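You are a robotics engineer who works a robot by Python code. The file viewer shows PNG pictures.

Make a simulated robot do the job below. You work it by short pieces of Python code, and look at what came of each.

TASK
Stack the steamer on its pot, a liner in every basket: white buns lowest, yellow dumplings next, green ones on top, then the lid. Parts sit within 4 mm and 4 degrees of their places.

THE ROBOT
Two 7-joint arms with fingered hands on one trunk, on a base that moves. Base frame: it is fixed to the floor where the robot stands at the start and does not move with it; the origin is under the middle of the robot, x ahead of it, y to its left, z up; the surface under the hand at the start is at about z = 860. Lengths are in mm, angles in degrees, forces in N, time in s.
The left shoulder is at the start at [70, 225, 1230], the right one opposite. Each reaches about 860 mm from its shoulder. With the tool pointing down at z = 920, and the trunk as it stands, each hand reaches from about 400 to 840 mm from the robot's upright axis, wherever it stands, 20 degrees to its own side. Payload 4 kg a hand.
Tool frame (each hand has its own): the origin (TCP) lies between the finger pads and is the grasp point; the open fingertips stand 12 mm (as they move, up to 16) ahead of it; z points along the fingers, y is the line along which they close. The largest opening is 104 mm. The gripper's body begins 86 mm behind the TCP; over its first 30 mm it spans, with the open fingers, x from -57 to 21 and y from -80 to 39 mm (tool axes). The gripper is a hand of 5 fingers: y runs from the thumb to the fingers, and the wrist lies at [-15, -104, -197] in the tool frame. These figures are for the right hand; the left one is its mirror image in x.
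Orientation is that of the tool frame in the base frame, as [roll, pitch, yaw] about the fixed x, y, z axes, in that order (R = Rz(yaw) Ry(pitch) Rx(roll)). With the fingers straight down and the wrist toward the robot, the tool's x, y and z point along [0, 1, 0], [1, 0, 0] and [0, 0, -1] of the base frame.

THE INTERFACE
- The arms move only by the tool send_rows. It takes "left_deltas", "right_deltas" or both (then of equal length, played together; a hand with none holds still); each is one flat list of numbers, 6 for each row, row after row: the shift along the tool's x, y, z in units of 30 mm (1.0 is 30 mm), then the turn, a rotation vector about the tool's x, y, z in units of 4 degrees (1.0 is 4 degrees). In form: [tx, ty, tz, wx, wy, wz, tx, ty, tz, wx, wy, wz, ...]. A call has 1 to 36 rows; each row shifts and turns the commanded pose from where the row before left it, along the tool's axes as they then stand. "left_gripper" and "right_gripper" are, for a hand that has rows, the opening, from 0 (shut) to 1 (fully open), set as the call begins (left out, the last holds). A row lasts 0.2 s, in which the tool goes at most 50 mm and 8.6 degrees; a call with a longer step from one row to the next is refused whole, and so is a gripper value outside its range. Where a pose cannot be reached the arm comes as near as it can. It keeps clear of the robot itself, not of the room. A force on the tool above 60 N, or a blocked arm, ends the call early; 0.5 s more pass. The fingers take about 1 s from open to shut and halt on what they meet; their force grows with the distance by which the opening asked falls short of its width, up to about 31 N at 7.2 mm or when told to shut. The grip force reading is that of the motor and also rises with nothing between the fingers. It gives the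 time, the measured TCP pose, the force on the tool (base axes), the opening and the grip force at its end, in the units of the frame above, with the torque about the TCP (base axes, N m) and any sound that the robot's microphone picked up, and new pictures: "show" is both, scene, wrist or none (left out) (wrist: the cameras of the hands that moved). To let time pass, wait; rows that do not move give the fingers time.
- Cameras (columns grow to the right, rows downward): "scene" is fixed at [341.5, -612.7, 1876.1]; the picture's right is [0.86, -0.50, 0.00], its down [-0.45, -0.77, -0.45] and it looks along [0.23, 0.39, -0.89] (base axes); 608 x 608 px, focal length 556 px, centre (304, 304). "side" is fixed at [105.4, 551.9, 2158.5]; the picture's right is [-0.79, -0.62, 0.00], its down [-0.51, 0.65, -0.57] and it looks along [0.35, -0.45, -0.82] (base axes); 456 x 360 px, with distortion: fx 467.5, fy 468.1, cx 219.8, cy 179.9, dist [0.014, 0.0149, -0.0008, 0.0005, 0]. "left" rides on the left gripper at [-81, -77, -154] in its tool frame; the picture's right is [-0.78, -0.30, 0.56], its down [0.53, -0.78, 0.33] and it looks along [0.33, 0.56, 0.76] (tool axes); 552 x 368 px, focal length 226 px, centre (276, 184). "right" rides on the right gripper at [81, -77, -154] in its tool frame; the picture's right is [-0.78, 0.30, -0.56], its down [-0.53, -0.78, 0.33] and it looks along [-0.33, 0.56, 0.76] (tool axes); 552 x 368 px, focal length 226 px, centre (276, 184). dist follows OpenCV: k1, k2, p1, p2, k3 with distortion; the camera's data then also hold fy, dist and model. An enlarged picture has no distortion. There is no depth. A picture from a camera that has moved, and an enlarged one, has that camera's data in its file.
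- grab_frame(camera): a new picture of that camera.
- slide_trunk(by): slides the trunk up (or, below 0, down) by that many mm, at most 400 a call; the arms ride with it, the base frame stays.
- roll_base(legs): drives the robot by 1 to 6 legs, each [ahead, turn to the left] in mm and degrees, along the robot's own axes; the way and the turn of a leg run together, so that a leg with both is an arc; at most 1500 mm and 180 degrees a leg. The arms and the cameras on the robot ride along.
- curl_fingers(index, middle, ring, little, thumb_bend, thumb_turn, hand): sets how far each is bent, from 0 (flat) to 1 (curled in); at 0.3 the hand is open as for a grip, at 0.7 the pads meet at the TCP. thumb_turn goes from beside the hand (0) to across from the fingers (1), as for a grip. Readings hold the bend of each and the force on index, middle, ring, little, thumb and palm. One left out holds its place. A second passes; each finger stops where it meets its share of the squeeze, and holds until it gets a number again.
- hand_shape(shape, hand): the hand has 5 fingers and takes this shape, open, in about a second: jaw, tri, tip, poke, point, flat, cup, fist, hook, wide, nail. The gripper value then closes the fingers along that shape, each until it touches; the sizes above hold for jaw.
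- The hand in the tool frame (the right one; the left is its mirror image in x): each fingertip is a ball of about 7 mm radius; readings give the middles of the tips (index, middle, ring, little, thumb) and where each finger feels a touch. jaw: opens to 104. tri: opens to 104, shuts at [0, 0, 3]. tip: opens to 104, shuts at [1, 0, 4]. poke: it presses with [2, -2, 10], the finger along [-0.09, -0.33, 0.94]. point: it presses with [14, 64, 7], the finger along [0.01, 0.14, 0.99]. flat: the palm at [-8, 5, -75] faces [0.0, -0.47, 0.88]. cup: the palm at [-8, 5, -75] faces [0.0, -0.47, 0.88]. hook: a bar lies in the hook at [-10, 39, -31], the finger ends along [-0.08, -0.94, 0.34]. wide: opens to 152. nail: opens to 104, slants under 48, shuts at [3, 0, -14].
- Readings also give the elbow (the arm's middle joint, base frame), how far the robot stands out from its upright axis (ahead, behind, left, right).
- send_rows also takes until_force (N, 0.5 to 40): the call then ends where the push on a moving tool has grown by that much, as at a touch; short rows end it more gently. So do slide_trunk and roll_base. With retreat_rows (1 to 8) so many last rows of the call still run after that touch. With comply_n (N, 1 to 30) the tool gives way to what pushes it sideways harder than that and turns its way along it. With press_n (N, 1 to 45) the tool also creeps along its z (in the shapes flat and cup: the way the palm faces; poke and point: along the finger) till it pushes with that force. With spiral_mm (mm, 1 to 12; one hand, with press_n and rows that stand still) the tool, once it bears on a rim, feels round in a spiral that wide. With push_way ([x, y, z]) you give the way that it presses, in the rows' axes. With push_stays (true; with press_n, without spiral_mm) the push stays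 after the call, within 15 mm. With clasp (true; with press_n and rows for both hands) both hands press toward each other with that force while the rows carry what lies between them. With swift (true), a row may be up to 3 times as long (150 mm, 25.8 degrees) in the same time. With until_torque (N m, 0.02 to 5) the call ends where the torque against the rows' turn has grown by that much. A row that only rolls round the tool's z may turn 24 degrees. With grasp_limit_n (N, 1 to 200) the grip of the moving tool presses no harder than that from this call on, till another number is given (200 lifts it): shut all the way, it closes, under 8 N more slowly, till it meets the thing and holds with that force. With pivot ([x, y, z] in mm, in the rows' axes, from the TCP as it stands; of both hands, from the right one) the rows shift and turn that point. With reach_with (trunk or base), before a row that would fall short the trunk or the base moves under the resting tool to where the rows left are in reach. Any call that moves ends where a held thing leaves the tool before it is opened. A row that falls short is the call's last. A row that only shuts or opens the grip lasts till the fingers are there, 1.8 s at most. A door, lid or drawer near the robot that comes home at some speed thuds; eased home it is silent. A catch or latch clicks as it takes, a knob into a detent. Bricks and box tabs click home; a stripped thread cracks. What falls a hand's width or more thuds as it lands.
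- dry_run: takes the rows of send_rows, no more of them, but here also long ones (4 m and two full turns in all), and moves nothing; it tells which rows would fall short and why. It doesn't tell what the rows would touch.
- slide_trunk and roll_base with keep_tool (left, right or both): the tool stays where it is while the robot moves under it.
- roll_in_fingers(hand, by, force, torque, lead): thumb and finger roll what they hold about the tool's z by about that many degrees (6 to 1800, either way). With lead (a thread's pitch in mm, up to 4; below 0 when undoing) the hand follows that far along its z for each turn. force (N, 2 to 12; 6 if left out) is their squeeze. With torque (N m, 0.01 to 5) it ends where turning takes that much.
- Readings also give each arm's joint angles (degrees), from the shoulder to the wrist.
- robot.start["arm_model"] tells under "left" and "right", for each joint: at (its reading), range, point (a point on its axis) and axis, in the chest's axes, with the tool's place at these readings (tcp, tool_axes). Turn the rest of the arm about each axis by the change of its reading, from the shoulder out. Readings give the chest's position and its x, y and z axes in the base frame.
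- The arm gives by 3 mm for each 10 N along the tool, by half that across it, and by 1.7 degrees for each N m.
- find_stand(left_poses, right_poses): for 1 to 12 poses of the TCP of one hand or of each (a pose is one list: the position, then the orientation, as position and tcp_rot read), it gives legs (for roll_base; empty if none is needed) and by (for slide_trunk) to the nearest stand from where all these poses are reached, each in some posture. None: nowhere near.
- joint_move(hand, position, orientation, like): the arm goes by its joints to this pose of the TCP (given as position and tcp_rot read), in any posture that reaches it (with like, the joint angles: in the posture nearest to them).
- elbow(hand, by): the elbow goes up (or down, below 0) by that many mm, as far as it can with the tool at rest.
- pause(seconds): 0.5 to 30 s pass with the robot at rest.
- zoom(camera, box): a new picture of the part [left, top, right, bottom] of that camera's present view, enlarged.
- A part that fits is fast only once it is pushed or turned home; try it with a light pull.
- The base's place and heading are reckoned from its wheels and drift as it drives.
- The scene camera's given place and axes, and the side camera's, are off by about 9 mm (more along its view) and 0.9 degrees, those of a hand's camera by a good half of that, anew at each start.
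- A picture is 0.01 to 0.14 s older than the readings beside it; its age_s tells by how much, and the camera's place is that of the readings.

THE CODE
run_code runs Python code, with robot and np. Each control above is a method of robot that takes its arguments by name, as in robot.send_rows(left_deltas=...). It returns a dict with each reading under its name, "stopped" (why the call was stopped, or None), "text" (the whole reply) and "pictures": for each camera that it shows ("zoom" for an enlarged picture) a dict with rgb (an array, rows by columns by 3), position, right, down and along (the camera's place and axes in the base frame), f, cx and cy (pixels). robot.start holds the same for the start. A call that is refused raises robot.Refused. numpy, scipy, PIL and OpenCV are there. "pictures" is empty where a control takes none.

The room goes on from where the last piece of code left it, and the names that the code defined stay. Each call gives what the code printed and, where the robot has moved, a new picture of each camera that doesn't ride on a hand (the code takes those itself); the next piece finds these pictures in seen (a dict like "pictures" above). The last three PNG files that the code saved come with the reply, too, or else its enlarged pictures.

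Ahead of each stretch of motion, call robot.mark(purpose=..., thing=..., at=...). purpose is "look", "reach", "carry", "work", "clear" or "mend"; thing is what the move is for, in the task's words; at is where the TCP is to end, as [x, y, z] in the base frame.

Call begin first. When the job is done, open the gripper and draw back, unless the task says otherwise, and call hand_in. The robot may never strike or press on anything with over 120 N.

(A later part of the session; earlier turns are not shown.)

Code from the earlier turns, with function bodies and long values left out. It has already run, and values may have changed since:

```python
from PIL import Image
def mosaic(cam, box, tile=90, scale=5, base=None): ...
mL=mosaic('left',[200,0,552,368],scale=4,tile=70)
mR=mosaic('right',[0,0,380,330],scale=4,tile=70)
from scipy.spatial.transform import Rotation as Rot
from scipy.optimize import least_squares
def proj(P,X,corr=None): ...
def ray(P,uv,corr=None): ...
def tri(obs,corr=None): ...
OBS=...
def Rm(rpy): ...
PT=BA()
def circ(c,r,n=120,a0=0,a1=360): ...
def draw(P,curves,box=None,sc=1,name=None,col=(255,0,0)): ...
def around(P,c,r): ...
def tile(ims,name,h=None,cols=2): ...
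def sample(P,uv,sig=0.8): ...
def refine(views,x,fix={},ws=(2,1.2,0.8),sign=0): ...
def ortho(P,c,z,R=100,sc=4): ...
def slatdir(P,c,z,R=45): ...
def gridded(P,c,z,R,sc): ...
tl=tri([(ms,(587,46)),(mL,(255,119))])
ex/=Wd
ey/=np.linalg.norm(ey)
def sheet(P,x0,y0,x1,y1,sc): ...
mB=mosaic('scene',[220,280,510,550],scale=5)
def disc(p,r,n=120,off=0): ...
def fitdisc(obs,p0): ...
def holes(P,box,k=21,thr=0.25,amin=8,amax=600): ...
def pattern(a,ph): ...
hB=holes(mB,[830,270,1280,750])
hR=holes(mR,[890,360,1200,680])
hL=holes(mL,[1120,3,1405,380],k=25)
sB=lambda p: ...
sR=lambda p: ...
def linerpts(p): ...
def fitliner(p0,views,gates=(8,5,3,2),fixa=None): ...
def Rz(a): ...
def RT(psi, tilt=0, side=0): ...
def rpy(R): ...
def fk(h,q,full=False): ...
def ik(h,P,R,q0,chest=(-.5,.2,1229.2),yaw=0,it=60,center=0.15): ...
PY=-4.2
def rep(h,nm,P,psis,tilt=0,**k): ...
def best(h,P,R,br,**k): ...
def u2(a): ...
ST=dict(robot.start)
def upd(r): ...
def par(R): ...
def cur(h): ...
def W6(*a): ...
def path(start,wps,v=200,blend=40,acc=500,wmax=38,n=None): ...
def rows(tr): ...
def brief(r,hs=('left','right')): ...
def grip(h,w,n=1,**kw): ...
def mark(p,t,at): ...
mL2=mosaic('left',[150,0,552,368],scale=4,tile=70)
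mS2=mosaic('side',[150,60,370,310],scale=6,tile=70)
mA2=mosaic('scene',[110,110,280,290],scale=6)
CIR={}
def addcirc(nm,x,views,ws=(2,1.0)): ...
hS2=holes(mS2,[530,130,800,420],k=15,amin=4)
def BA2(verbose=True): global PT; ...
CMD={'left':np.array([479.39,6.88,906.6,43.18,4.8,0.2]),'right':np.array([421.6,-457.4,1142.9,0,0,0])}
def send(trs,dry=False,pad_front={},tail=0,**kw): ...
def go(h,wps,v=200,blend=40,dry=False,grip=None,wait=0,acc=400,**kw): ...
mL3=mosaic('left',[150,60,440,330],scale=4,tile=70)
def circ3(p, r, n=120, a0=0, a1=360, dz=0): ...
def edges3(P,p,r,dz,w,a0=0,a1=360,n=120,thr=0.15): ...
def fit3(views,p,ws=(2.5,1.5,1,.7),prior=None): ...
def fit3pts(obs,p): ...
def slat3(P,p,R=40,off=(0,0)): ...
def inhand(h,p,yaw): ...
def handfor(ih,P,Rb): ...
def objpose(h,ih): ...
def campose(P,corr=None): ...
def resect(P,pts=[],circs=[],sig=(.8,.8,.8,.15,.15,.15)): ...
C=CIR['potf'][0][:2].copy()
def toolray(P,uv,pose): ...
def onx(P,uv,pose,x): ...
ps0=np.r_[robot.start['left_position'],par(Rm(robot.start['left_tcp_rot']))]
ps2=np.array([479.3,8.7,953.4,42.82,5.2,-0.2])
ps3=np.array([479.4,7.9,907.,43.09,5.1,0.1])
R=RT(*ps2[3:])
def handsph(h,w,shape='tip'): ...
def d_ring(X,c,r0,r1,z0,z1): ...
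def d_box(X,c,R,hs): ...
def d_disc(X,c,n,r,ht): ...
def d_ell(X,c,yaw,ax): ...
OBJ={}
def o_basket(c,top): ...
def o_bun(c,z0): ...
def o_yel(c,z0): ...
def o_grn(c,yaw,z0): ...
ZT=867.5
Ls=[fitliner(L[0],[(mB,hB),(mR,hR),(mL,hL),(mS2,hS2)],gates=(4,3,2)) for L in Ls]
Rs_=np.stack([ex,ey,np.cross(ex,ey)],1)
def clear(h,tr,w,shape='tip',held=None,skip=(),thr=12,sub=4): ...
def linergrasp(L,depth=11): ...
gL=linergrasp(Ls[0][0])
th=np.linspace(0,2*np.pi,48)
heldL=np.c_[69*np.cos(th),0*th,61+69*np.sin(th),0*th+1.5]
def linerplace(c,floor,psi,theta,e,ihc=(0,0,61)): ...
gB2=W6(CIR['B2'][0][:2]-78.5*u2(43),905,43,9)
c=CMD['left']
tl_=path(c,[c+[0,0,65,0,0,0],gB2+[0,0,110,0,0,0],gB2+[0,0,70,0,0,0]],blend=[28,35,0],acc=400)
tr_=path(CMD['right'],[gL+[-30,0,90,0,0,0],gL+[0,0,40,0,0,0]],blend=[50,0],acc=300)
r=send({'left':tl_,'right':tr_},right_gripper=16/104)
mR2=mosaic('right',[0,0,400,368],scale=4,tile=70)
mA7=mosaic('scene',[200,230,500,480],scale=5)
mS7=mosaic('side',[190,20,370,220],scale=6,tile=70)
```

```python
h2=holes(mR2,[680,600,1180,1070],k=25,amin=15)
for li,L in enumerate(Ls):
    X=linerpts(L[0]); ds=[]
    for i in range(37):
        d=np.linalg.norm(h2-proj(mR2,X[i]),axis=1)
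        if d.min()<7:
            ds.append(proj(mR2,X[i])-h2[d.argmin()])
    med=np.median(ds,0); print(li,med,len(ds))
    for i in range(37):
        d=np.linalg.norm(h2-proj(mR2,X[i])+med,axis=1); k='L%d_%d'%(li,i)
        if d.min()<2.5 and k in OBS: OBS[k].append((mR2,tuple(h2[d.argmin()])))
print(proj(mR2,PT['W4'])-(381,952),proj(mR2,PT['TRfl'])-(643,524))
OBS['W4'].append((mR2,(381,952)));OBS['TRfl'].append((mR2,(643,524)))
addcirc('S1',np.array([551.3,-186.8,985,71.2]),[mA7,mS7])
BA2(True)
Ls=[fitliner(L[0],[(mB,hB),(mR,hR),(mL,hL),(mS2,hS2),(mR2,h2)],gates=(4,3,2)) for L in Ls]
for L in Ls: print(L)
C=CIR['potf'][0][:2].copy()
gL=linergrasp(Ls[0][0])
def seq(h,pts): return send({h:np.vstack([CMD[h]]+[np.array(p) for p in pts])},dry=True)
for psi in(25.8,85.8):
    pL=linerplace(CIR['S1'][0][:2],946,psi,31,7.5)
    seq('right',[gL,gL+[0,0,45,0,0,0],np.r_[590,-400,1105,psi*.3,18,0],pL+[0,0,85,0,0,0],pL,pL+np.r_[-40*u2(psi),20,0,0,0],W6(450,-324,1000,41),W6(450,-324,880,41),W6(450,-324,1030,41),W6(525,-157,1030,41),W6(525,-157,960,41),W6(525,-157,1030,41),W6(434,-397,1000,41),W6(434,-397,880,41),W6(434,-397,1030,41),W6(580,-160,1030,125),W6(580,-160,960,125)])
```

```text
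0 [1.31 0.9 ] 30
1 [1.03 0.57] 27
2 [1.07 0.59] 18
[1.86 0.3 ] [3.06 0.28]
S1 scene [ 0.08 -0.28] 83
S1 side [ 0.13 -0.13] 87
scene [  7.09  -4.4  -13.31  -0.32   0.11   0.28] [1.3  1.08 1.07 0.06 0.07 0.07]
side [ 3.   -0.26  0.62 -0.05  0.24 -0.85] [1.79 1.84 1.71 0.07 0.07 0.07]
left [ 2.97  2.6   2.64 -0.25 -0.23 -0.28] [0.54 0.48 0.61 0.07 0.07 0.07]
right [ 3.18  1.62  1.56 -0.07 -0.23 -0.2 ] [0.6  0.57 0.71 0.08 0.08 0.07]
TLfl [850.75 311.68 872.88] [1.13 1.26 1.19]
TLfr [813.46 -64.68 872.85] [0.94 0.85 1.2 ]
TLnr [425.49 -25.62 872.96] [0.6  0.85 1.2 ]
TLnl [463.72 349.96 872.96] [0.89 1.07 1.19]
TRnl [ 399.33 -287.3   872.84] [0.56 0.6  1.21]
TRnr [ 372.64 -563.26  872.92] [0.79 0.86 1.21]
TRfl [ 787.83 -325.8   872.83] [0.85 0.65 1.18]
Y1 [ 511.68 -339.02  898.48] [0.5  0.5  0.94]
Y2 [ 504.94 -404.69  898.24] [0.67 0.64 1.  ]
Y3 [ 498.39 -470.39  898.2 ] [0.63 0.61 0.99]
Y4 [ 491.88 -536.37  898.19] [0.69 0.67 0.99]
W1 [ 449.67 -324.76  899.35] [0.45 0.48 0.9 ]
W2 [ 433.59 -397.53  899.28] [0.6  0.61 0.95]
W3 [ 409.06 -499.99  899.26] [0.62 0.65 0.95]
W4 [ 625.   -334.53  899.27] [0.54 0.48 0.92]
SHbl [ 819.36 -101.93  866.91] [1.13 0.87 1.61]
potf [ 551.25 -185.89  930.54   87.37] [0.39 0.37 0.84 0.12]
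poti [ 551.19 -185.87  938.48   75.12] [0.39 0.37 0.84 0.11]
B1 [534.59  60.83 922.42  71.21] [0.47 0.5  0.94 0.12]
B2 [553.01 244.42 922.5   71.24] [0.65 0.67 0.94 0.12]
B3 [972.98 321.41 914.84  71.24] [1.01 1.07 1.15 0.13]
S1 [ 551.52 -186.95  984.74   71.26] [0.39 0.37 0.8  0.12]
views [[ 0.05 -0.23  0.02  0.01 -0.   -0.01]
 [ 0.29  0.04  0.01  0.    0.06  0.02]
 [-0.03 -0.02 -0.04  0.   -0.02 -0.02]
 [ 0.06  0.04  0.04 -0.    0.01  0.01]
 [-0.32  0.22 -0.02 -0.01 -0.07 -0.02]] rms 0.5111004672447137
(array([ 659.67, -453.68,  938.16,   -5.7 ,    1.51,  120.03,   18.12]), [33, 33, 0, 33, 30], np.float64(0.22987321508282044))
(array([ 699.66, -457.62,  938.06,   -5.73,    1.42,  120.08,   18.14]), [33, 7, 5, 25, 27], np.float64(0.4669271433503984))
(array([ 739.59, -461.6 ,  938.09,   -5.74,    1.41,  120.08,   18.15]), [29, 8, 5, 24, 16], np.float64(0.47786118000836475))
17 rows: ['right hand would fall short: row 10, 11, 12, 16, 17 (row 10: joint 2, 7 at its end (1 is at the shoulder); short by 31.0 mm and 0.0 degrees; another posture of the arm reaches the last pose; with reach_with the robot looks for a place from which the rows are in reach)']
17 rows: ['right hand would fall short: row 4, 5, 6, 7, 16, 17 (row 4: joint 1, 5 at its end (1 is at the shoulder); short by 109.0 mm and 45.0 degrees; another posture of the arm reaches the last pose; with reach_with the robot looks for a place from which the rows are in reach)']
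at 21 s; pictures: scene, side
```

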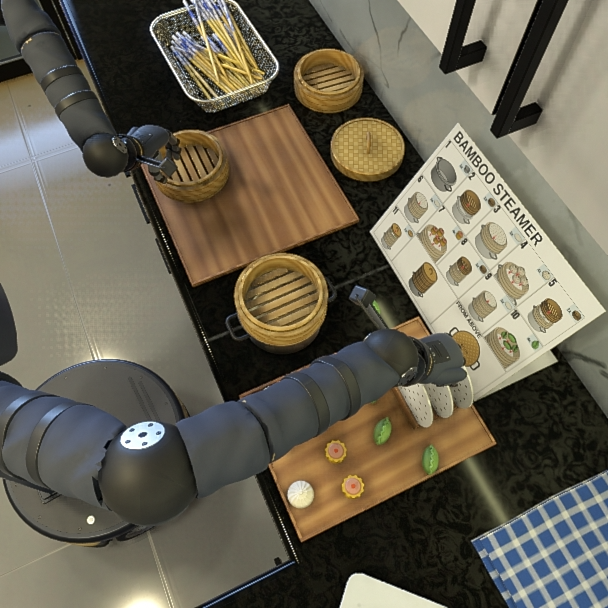

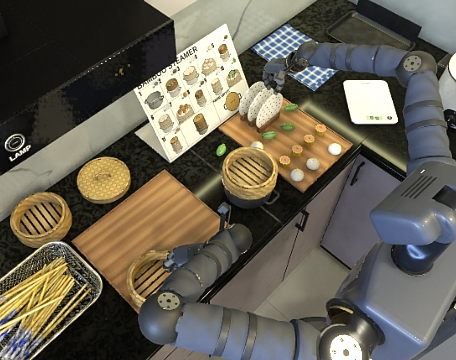

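```python
gL=linergrasp(Ls[0][0])+np.r_[1.0*u2(-5.7),0,0,0,0]
mark('reach','first liner',gL)
r=go('right',[gL],v=90,acc=250)
```

```text
t 22.4 stopped None
  right [ 663.4 -453.5  997.2   -5.9   -1.4   -0.2] F [-0.2, 0.4, 1.0] T [0.01, 0.01, -0.01] w 15.1 gf 0.1 ff [0.1, 0.0, 0.0, 0.0, 0.1, 0.0]
     q [-61.3, 132.2, 29.8, 70.5, 111.6, -29.1, 19.0] elb [278.1, -462.0, 1325.2] tips [[0.0, 13.3, 3.6], [-8.8, -3.8, -46.5], [-24.7, -7.0, -55.0], [-36.8, -7.8, -61.5], [0.3, -15.6, 2.9]]
  > right joints allow a turn about the tool's z of: [60.0, -10.0]
   err right [-0.36  0.59 -1.9  -0.2   0.11 -0.2 ] 5 rows
at 22 s; pictures: scene, side
```

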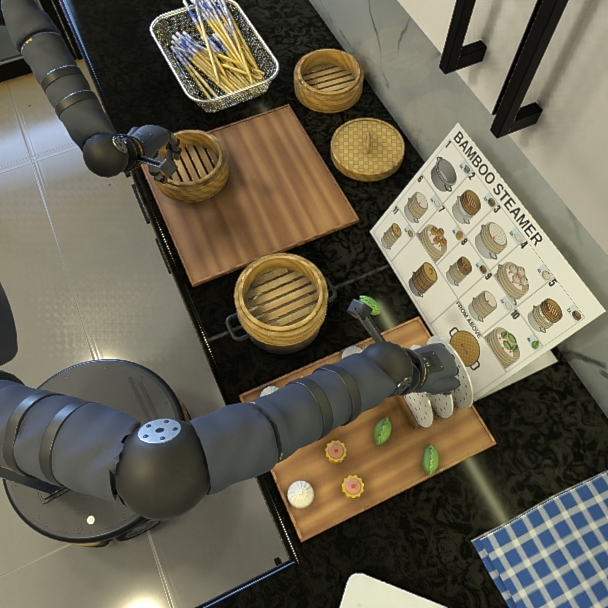

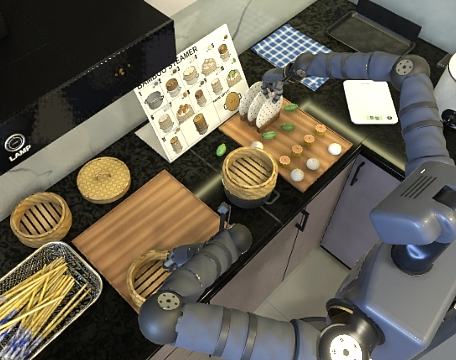

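```python
r=grip('right',0,n=2,grasp_limit_n=15); print(r.get('right_touch'),r['right_bend'])
mR3=mosaic('right',[120,120,340,330],scale=4,tile=70)
def fitliner1(P,p0,box=None,gates=(10,6,3,2),extra=[],k=25,amin=12,amax=900):
    q=proj(P,disc(p0,72)[0]); box=[q[:,0].min()-20,q[:,1].min()-20,q[:,0].max()+20,q[:,1].max()+20]
    h=holes(P,box,k=k,amin=amin,amax=amax); return fitliner(p0,[(P,h)]+extra,gates=gates,fixa=18.12)
L=fitliner1(mR3,Ls[0][0]); print(L)
Image.fromarray(draw(mR3,[linerpts(L[0]),disc(L[0],69)[0]],sc=1.3)).save('a1.png')
```

```text
t 23.8 stopped None
  right [ 663.4 -453.4  997.1   -5.9   -1.4   -0.2] F [-0.2, 0.0, -1.3] T [0.02, 0.04, 0.02] w 1.8 gf 14.9 ff [13.9, 0.0, 0.1, 0.0, 13.8, 0.0]
     q [-61.3, 132.2, 29.8, 70.5, 111.5, -29.1, 19.1] elb [278.1, -462.0, 1325.2] tips [[1.0, 5.7, 2.7], [-9.2, -3.8, -51.0], [-25.1, -6.7, -59.2], [-35.6, -7.7, -66.7], [0.3, -5.6, 1.8]]
  > right joints allow a turn about the tool's z of: [60.0, -10.0]
[[0.8, 2.5, 2.5], None, None, None, [0.7, -1.5, 1.7]] [0.7, 0.95, 0.97, 0.99, 0.71, 1.0]
(array([ 660.49, -453.57,  939.85,   -5.39,    2.26,  120.14,   18.12]), [26], np.float64(0.1314190806333839))
at 24 s; pictures: scene, side, a1.png
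```

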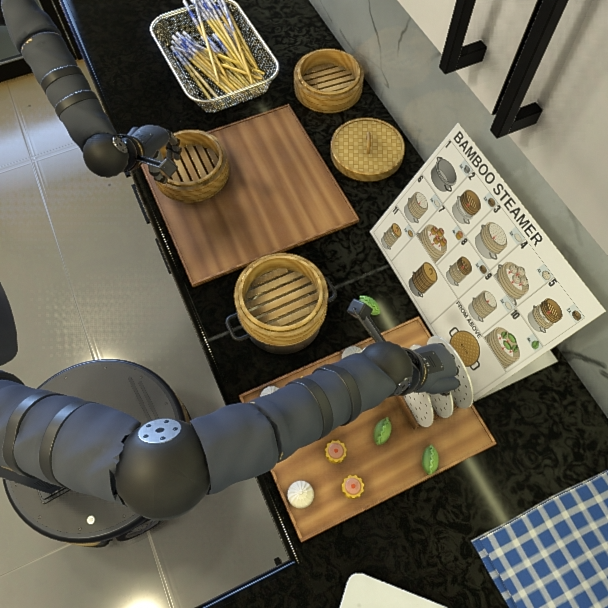

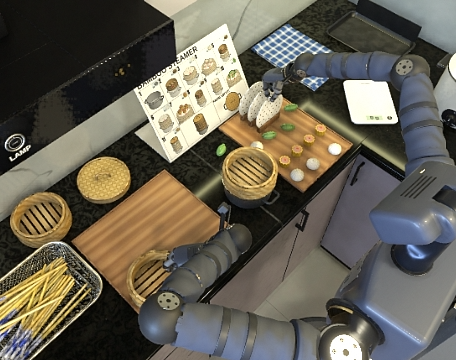

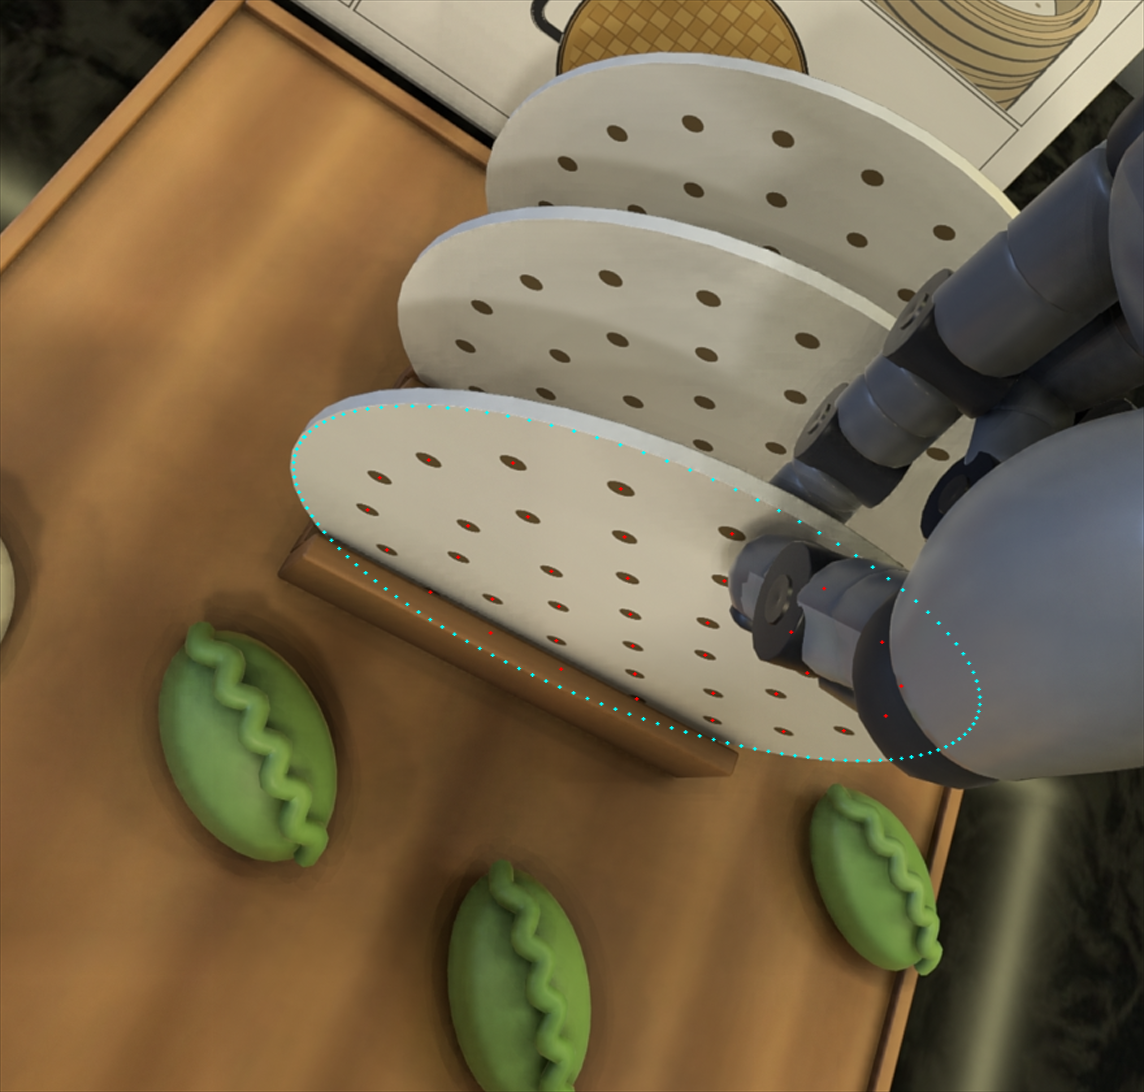

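```python
S1=CIR['S1'][0].copy(); OBJ['S1']=o_basket(S1,S1[2])
pL=linerplace(S1[:2],S1[2]-39,25.8,32,7.5,(0,0,57.3))
mark('carry','first liner',pL)
c=CMD['right']
tr=path(c,[c+[1,0,50,0,0,0],np.r_[590,-400,1105,8,18,0],pL+[0,0,90,0,0,0],pL+[0,0,62,0,0,0]],v=[90,200,200,100],blend=[15,60,25,0],acc=350)
heldL=np.c_[69*np.cos(th),0*th,57.3+69*np.sin(th),0*th+2]
clear('right',tr,3,held=heldL,skip=['L0'],thr=25)
send({'right':tr},dry=True)
```

```text
clear right : table~held 9.9@0.0/15; S1~held 22.8@15.0/15; rack0~held -11.0@0.0/15; L1~index 7.1@0.0/15; G1~held 24.8@0.0/15
15 rows: ['every row is in reach']
at 24 s; pictures: scene, side
```

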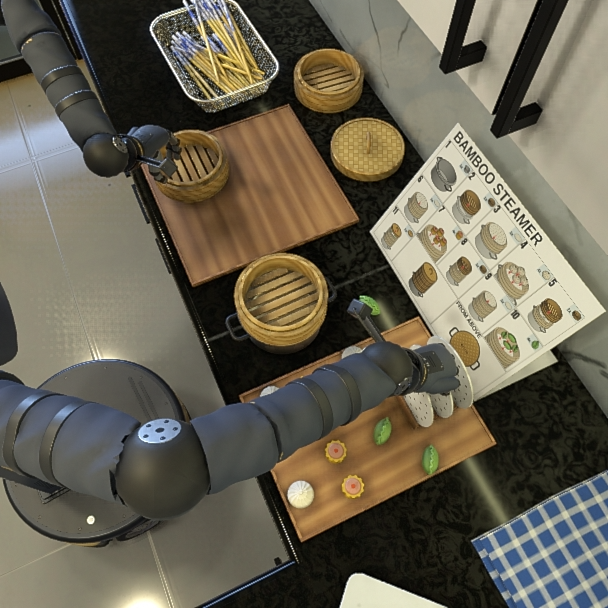

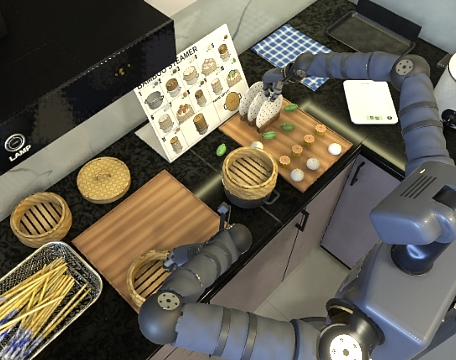

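```python
r=send({'right':tr},tail=1); print(r.get('right_touch'))
mR4=mosaic('right',[100,100,360,368],scale=4,tile=70)
mA8=mosaic('scene',[200,210,360,370],scale=6)
mS8=mosaic('side',[190,110,320,230],scale=6,tile=70)
def linerpar(c,R,ph):  # R columns: u,nrm,-v like the tool frame
    n=R[:,1]; a=np.degrees(np.arctan2(n[1],n[0])); t=np.degrees(np.arcsin(-n[2])); return np.r_[c,a,t,ph,18.12]
c=cur('right');Rh=RT(*c[3:])
p0=linerpar(c[:3]+Rh@[0,-2,57.3],Rh,0); p1=linerpar(c[:3]+Rh@[0,2,57.3],Rh,0); print(p0)
Image.fromarray(draw(mR4,[linerpts(p0),disc(p0,69)[0],circ(S1,71.2)],sc=1.2)).save('a1.png')
tile([draw(mA8,[linerpts(p1),disc(p1,69)[0]]),draw(mS8,[linerpts(p1),disc(p1,69)[0]])],'a2.png')
```

```text
t 27.3 stopped None
  right [ 513.3  -202.9  1078.7    25.28   58.2     0.38] F [-0.3, 0.8, 0.7] T [-0.02, -0.05, -0.01] w 1.7 gf 14.3 ff [13.1, 0.0, 0.1, 0.0, 13.6, 0.0]
     q [-64.9, 108.6, 29.8, 132.0, -60.0, -50.5, 139.3] elb [180.9, -533.7, 1261.4] tips [[1.0, 5.7, 2.7], [-8.8, -3.0, -58.0], [-24.5, -5.1, -66.8], [-36.3, -6.0, -71.9], [0.3, -5.6, 1.8]]
  > right joints allow a turn about the tool's z of: [60.0, -130.0]
   err right [-1.23  1.93  2.76 -0.52  0.2   0.38] 16 rows
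[[1.0, 1.8, 3.1], None, None, None, [-0.3, -0.8, 2.6]]
[ 556.22 -182.21 1046.81   25.28  -58.2     0.     18.12]
at 27 s; pictures: scene, side, a1.png, a2.png
```

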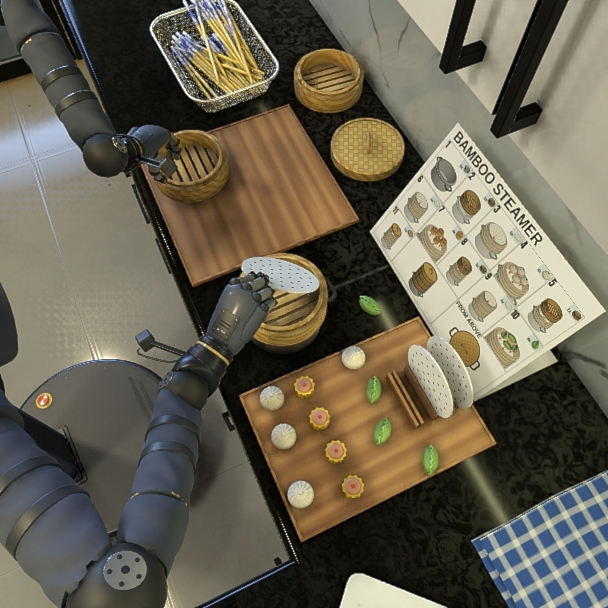

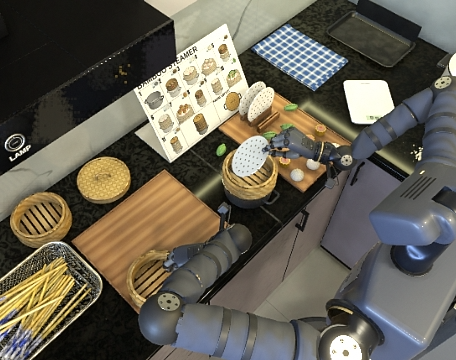

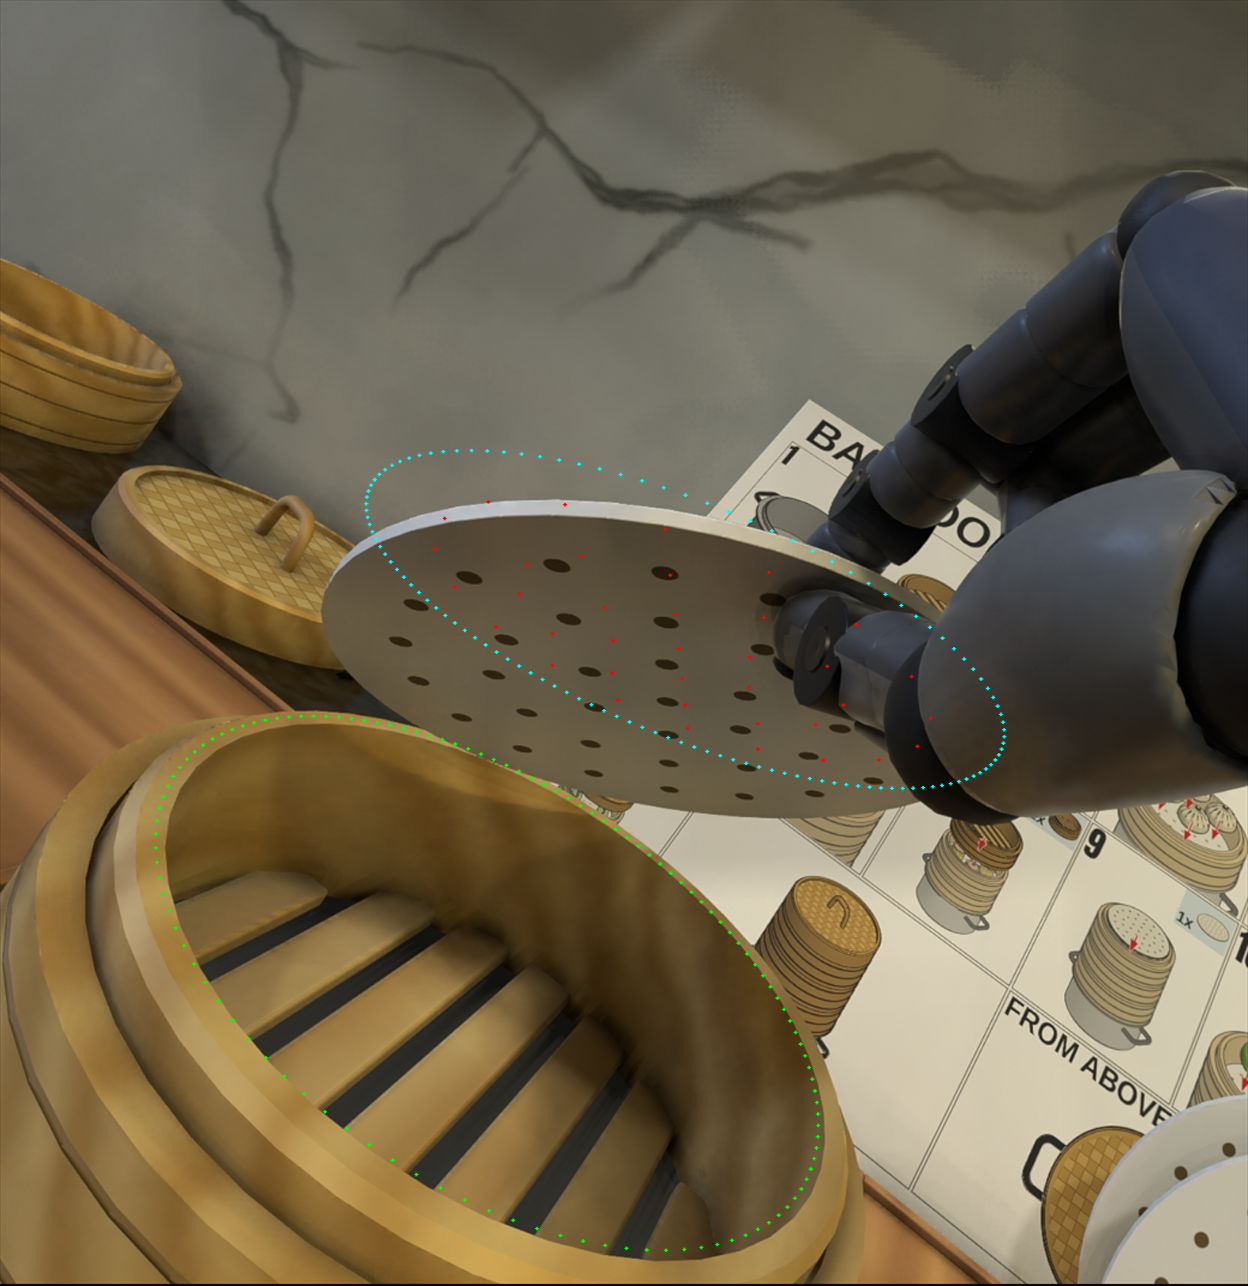

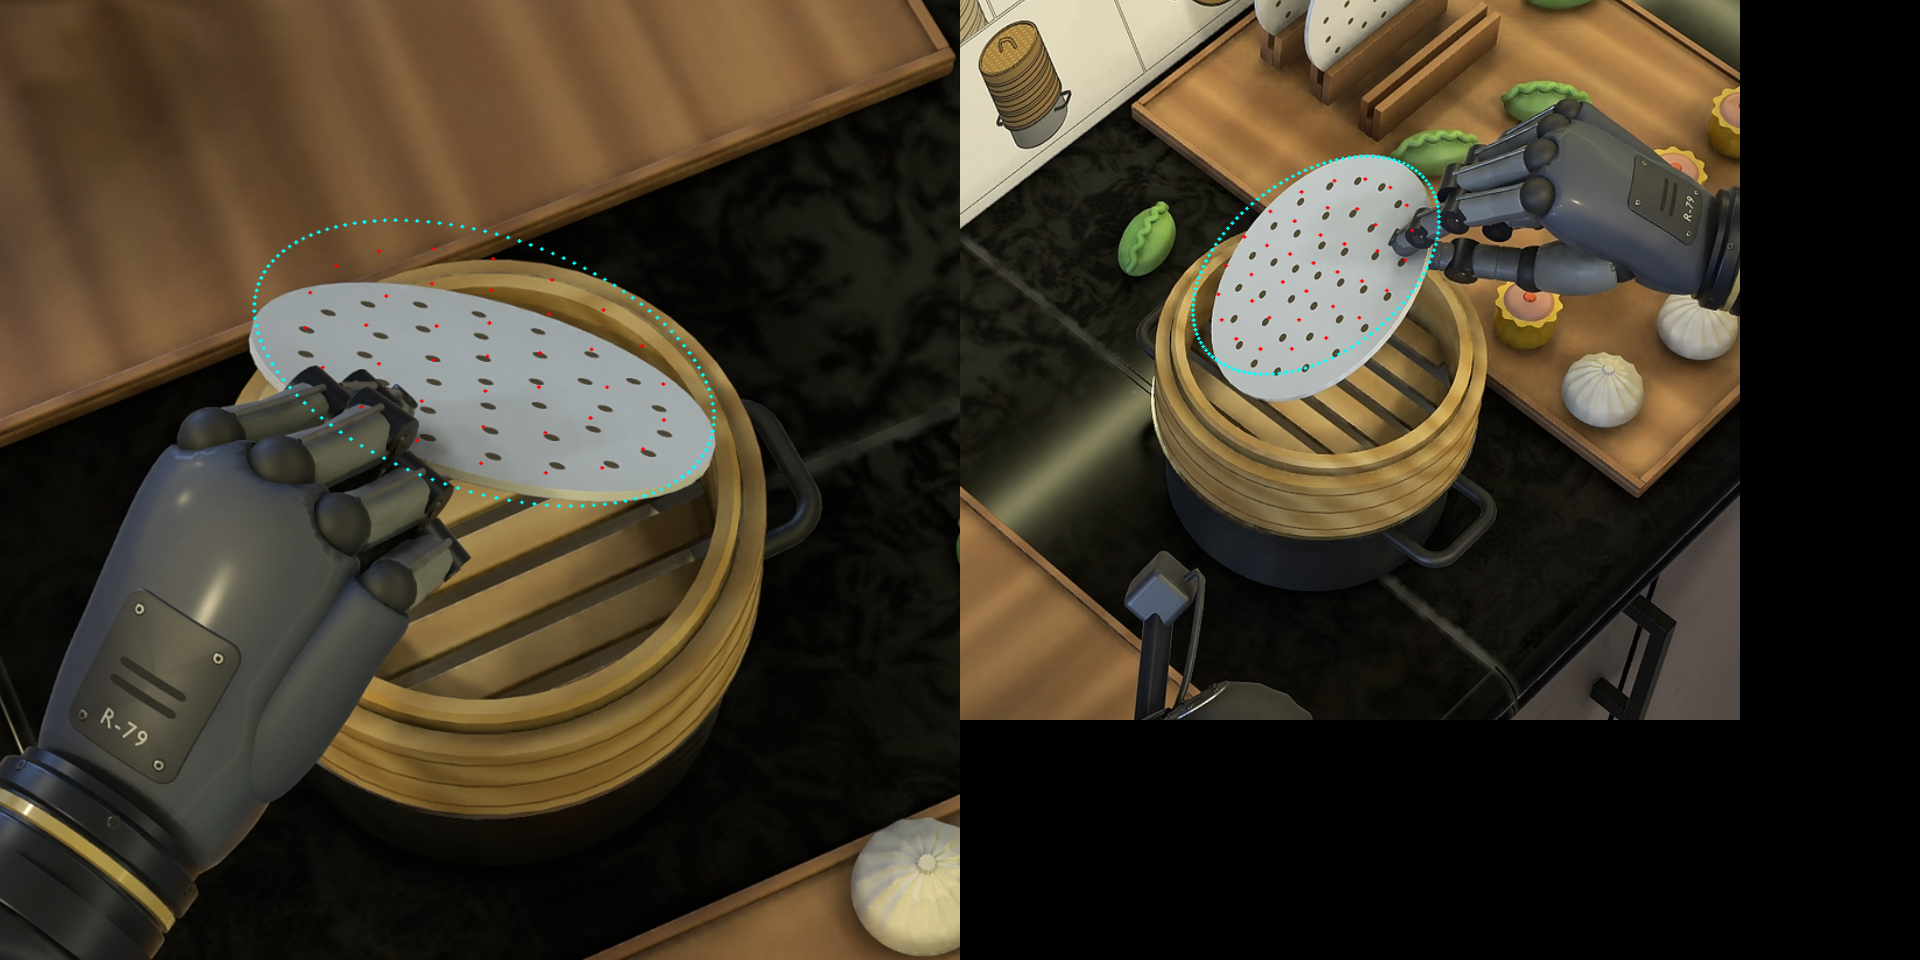

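```python
PAT=pattern(18.12,0)
def lpts(c,R,face): return c+np.c_[PAT[:,0],np.full(37,face*1.9),PAT[:,1]]@R.T
def lrim(c,R,face=0,r=69): return c+np.c_[r*np.cos(th),np.full(48,face*1.9),r*np.sin(th)]@R.T
def fitL(c0,R0_,views,gates=(6,4,2.5,2)):
    x=np.zeros(6)
    def pose(x): return c0+x[:3],R0_@Rot.from_rotvec(np.radians(x[3:])).as_matrix()
    for g in gates:
        c,R=pose(x);M=[]
        for P,h in views:
            f=np.sign((campose(P)[0]-c)@R[:,1]); q=proj(P,lpts(c,R,f)); D=np.linalg.norm(q[:,None]-h[None],axis=2); ok=D.min(1)<g*(2 if P['cam']=='right' else 1)
            M.append((P,f,np.where(ok)[0],h[D.argmin(1)[ok]]))
        def res(x):
            c,R=pose(x); return np.concatenate([(proj(P,lpts(c,R,f)[i])-h).ravel()/(4 if P['cam']=='right' and len(views)>1 else 1) for P,f,i,h in M if len(i)])
        s=least_squares(res,x,loss='soft_l1');x=s.x
    print('fitL',[len(m[2]) for m in M],'rms %.2f'%np.sqrt(np.mean(s.fun**2))); return pose(x)
def searchL(h,views,d=57.3):
    c=cur(h);Rh=RT(*c[3:]);piv=c[:3]+Rh@[0,0,2.5];best=[]
    for ax in np.arange(-10,30,1.):
        for az in np.arange(-16,16.1,2):
            for ay in (-6,-3,0,3,6):
                R=Rh@Rot.from_rotvec(np.radians([ax,ay,az])).as_matrix(); cc=piv+R@[0,0,d-2.5]; sc=0
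                for P,hh in views:
                    f=np.sign((campose(P)[0]-cc)@R[:,1]); q=proj(P,lpts(cc,R,f)); sc+=np.minimum(np.linalg.norm(q[:,None]-hh[None],axis=2).min(1),8).sum()
                best.append((sc,ax,ay,az,cc,R))
    b=min(best,key=lambda b:b[0]); print(b[:4]); return b[4],b[5]
def holes_near(P,c,rad=85,**k):
    q=proj(P,c);s=rad*P['f']/np.linalg.norm(campose(P)[0]-c); return holes(P,[q[0]-s,q[1]-s,q[0]+s,q[1]+s],**k)
cc=p0[:3]
V=[(mA8,holes_near(mA8,cc,k=17,amin=8,amax=200)),(mS8,holes_near(mS8,cc,k=15,amin=8,amax=200)),(mR4,holes_near(mR4,cc,k=27,amin=12,amax=600))]
c_,R_=searchL('right',V[:2]); c_,R_=fitL(c_,R_,V[:2]); cw,Rw=fitL(c_,R_,V[2:],gates=(8,5,3,2))
c=cur('right');Rh=RT(*c[3:])
for a,b in [(c_,R_),(cw,Rw)]: print(a,par(b),'in hand',Rh.T@(a-c[:3]),np.degrees(Rot.from_matrix(Rh.T@b).as_rotvec()),'normal',b[:,1])
tile([draw(mA8,[lpts(c_,R_,1),lrim(c_,R_,1)]),draw(mS8,[lpts(c_,R_,1),lrim(c_,R_,1)])],'a2.png')
```

```text
(np.float64(399.1244587452948), np.float64(7.0), 3, np.float64(-6.0))
fitL [0, 36] rms 0.08
fitL [31] rms 0.14
[ 554.38 -182.95 1039.82] [36.12 48.23 -7.56] in hand [ 0.1  -8.98 59.3 ] [ 9.51  0.78 -7.1 ] normal [0.54 0.39 0.75]
[ 556.43 -185.68 1038.14] [36.16 48.3  -7.64] in hand [ -3.25 -10.05  60.75] [ 9.43  0.73 -7.12] normal [0.54 0.39 0.75]
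at 27 s; pictures: a2.png
```

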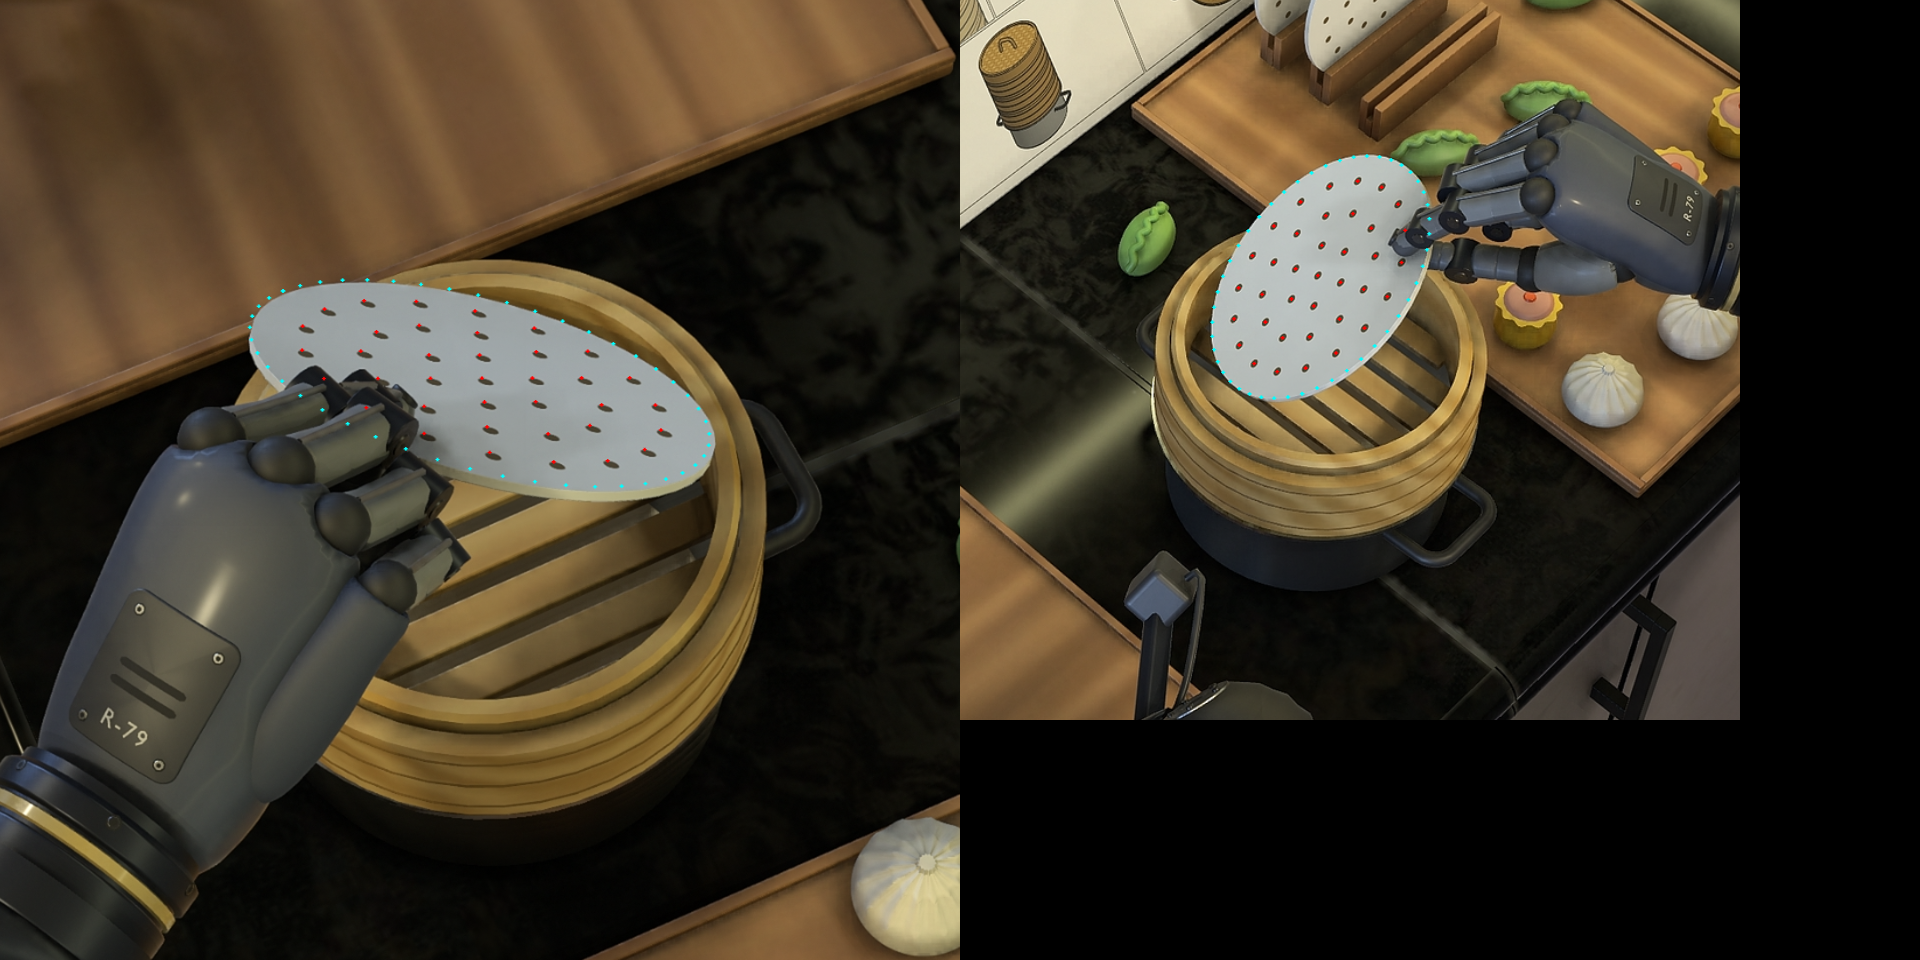

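```python
print(len(V[0][1]))
c_,R_=fitL(cw,Rw,V[:2],gates=(9,7,5,3,2)); print(c_,par(R_))
x,rr,n=refine([(mR4,-60,200)],S1,fix={3:71.2},ws=(3,2,1,.7)); print('basket in wrist cam',x,x-S1,rr,n)
print('wrist rel',cw-(x-S1)[:3])
g=robot.grab_frame(camera='right')['pictures']['right']; print(g['position'],mR4['position'],g['age_s'], c[:3]+Rh@[81,-77,-154])
print(ST['chest position'],ST['chest axes'])
P_,Q_=fk('right',ST['right_joint angles']); print(np.array(ST['chest position'])+np.array(ST['chest axes']).T@P_)
Image.fromarray(draw(mR4,[circ(x,71.2),circ(x-[0,0,8,0],86),circ(x-[0,0,39,0],71.2),lrim(cw,Rw,-1)],sc=1.2)).save('a1.png')
```

```text
76
fitL [34, 36] rms 0.15
[ 555.02 -183.88 1038.41] [36.16 48.32 -7.66]
basket in wrist cam [ 546.63 -191.9   987.43   71.2 ] [-4.89 -4.95  2.69 -0.06] 0.62 [104]
wrist rel [ 561.33 -180.73 1035.44]
[ 325.7 -204.9 1093.6] [ 325.7 -204.9 1093.6] 0.028 [ 323.7  -203.99 1094.69]
[-0.4, -0.5, 1229.5] [[1.0, 0.0, 0.0], [0.0, 1.0, 0.0001], [0.0, -0.0001, 1.0]]
[ 512.7  -203.47 1077.72]
at 27 s; pictures: a1.png
```

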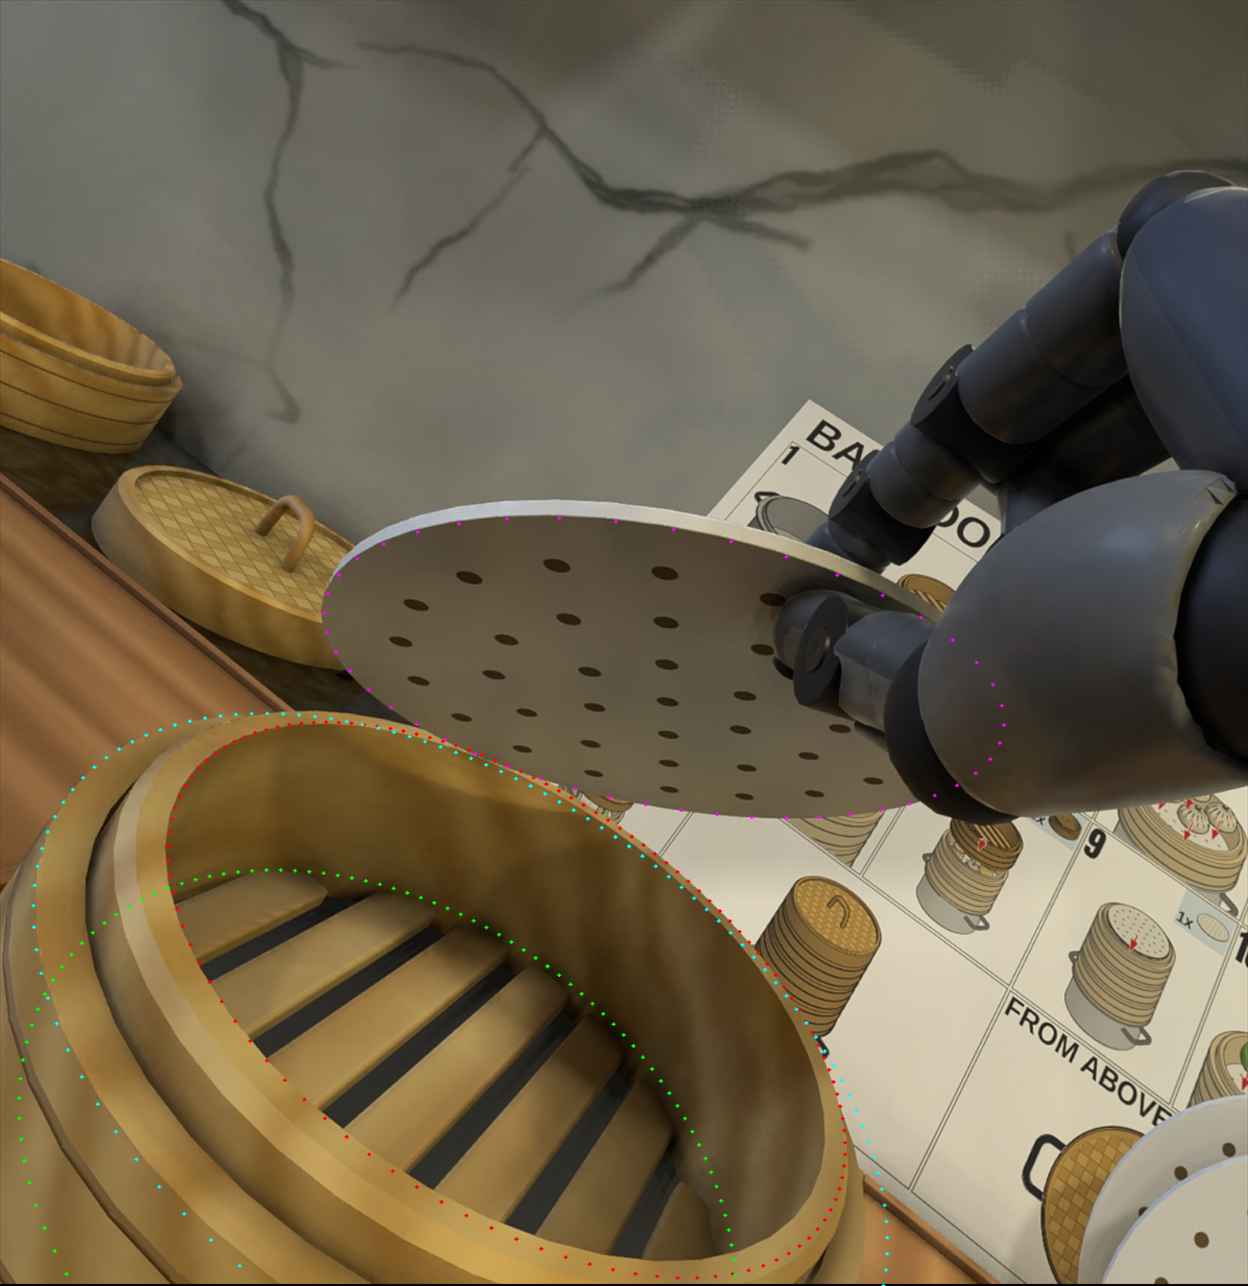

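```python
c=cur('right');Rh=RT(*c[3:]); ihL=(Rh.T@(c_-c[:3]),Rh.T@R_); print(ihL[0])
def linertarget(S,ih,theta,e,gap,psi=25.8):
    cen=np.r_[S[:2]+e*u2(psi),S[2]-39+69*np.sin(np.radians(theta))+1.9*np.cos(np.radians(theta))+gap]
    return handfor(ih,cen,RT(psi,90-theta))
t1=linertarget(S1,ihL,39,5,7); print(t1)
tr=path(CMD['right'],[t1+[0,0,22,0,0,0],t1],v=[70,50],blend=8,acc=200)
heldL=np.c_[lrim(ihL[0],ihL[1]),np.full(48,1.9)]
clear('right',tr,3,held=heldL,skip=['L0'],thr=25)
send({'right':np.vstack([tr,t1+[-6,-3,-25,0,0,0],t1+[-50,-25,-25,0,0,0]])},dry=True)
```

```text
[ -1.01 -10.08  60.19]
[ 512.96 -204.33 1036.22   11.73   59.75   10.9 ]
clear right : pot~held 21.7@7.0/7; S1~held 0.1@6.8/7
9 rows: ['right hand would fall short: row 8 (row 8: joint 1, 2 at its end (1 is at the shoulder); short by 13.0 mm and 0.0 degrees; another posture of the arm reaches the last pose; with reach_with the robot looks for a place from which the rows are in reach)']
at 27 s; pictures: scene, side
```

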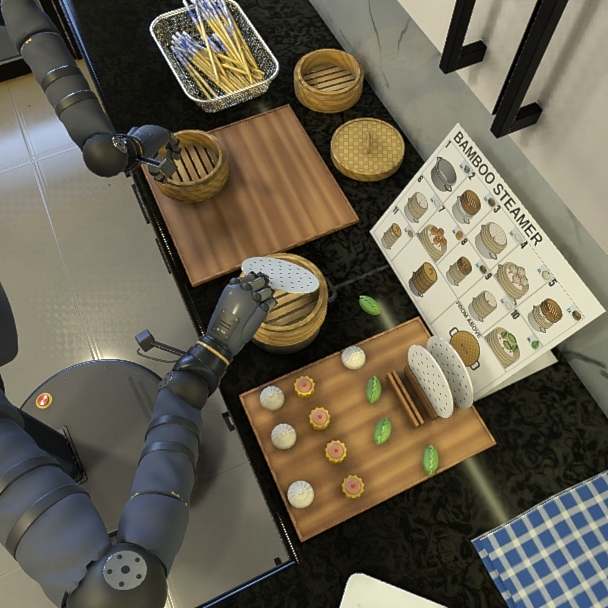

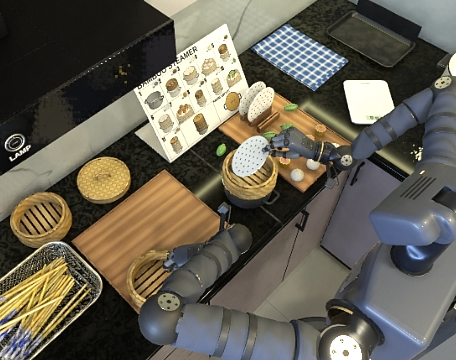

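```python
mark('carry','first liner',t1+[-6,-3,-22,0,0,0])
z0=ST['chest position'][2]
r=upd(robot.slide_trunk(by=-36)); brief(r); print(ST['chest position'])
for h in CMD: CMD[h][2]-=36; print(h,cur(h)-CMD[h])
def lookL(h='right',ih=None,c0=None,R0_=None,search=False):
    global mA8,mS8
    mA8=mosaic('scene',[200,200,360,360],scale=6); mS8=mosaic('side',[190,110,320,230],scale=6,tile=70)
    if c0 is None: c=cur(h);Rh=RT(*c[3:]); c0=c[:3]+Rh@ih[0];R0_=Rh@ih[1]
    V=[(mA8,holes_near(mA8,c0,k=17,amin=8,amax=200)),(mS8,holes_near(mS8,c0,k=15,amin=8,amax=200))]
    if search: c0,R0_=searchL(h,V,59)
    a,b=fitL(c0,R0_,V,gates=(10,8,6,4,3,2))
    tile([draw(mA8,[lpts(a,b,1),lrim(a,b,1)]),draw(mS8,[lpts(a,b,1),lrim(a,b,1)])],'a2.png')
    return a,b
def relL(a,b,S):
    p=par(b); d=a[:2]-S[:2]; rim=lrim(a,b,-1); rr=np.hypot(*(np.vstack([rim,lrim(a,b,1)])[:,:2]-S[:2]).T)
    print('liner',a,'dip dir %.1f theta %.1f side %.1f'%(p[0],90-p[1],p[2]),'e %.1f lat %.1f'%(d@u2(p[0]),d@u2(p[0]+90)),'low edge over floor %.1f'%(rim[:,2].min()-S[2]+39),'max r %.1f'%rr.max())
c_,R_=lookL(ih=ihL); relL(c_,R_,S1)
```

```text
t 28.4 stopped None
  left [495.1  190.4  938.7   43.03   9.4   -0.2 ] F [-0.5, 0.6, 0.1] T [0.01, -0.02, 0.03] w 42.5 gf 0.1 ff [0.0, 0.0, 0.0, 0.0, 0.0, 0.1]
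     q [104.9, 31.7, -122.6, 122.1, -125.8, 95.4, -42.8] elb [353.3, 381.5, 1259.6] tips [[-7.4, 27.9, 4.4], [9.4, 28.2, 3.8], [24.9, -6.2, -56.4], [36.0, -9.1, -61.9], [0.2, -28.7, 3.4]]
  right [ 514.2  -202.5  1042.6    25.38   58.      0.38] F [-0.1, 0.5, -0.5] T [0.01, 0.01, -0.01] w 1.7 gf 15.0 ff [13.2, 0.0, 0.1, 0.0, 13.5, 0.1]
     q [-64.3, 109.5, 28.5, 131.9, -60.2, -51.7, 139.9] elb [186.6, -531.0, 1230.4] tips [[1.0, 5.7, 2.7], [-8.8, -3.0, -58.0], [-24.5, -5.1, -66.8], [-36.3, -6.0, -71.9], [0.3, -5.6, 1.8]]
[0.4, -0.3, 1195.5]
left [-0.83 -0.37 -0.3   0.03  0.4  -0.2 ]
right [-0.33  2.33  2.66 -0.42 -0.    0.38]
fitL [34, 36] rms 0.11
liner [ 554.75 -183.19 1003.03] dip dir 36.2 theta 41.7 side -7.8 e 4.8 lat 1.1 low edge over floor 10.0 max r 70.7
at 28 s; pictures: scene, side, a2.png
```

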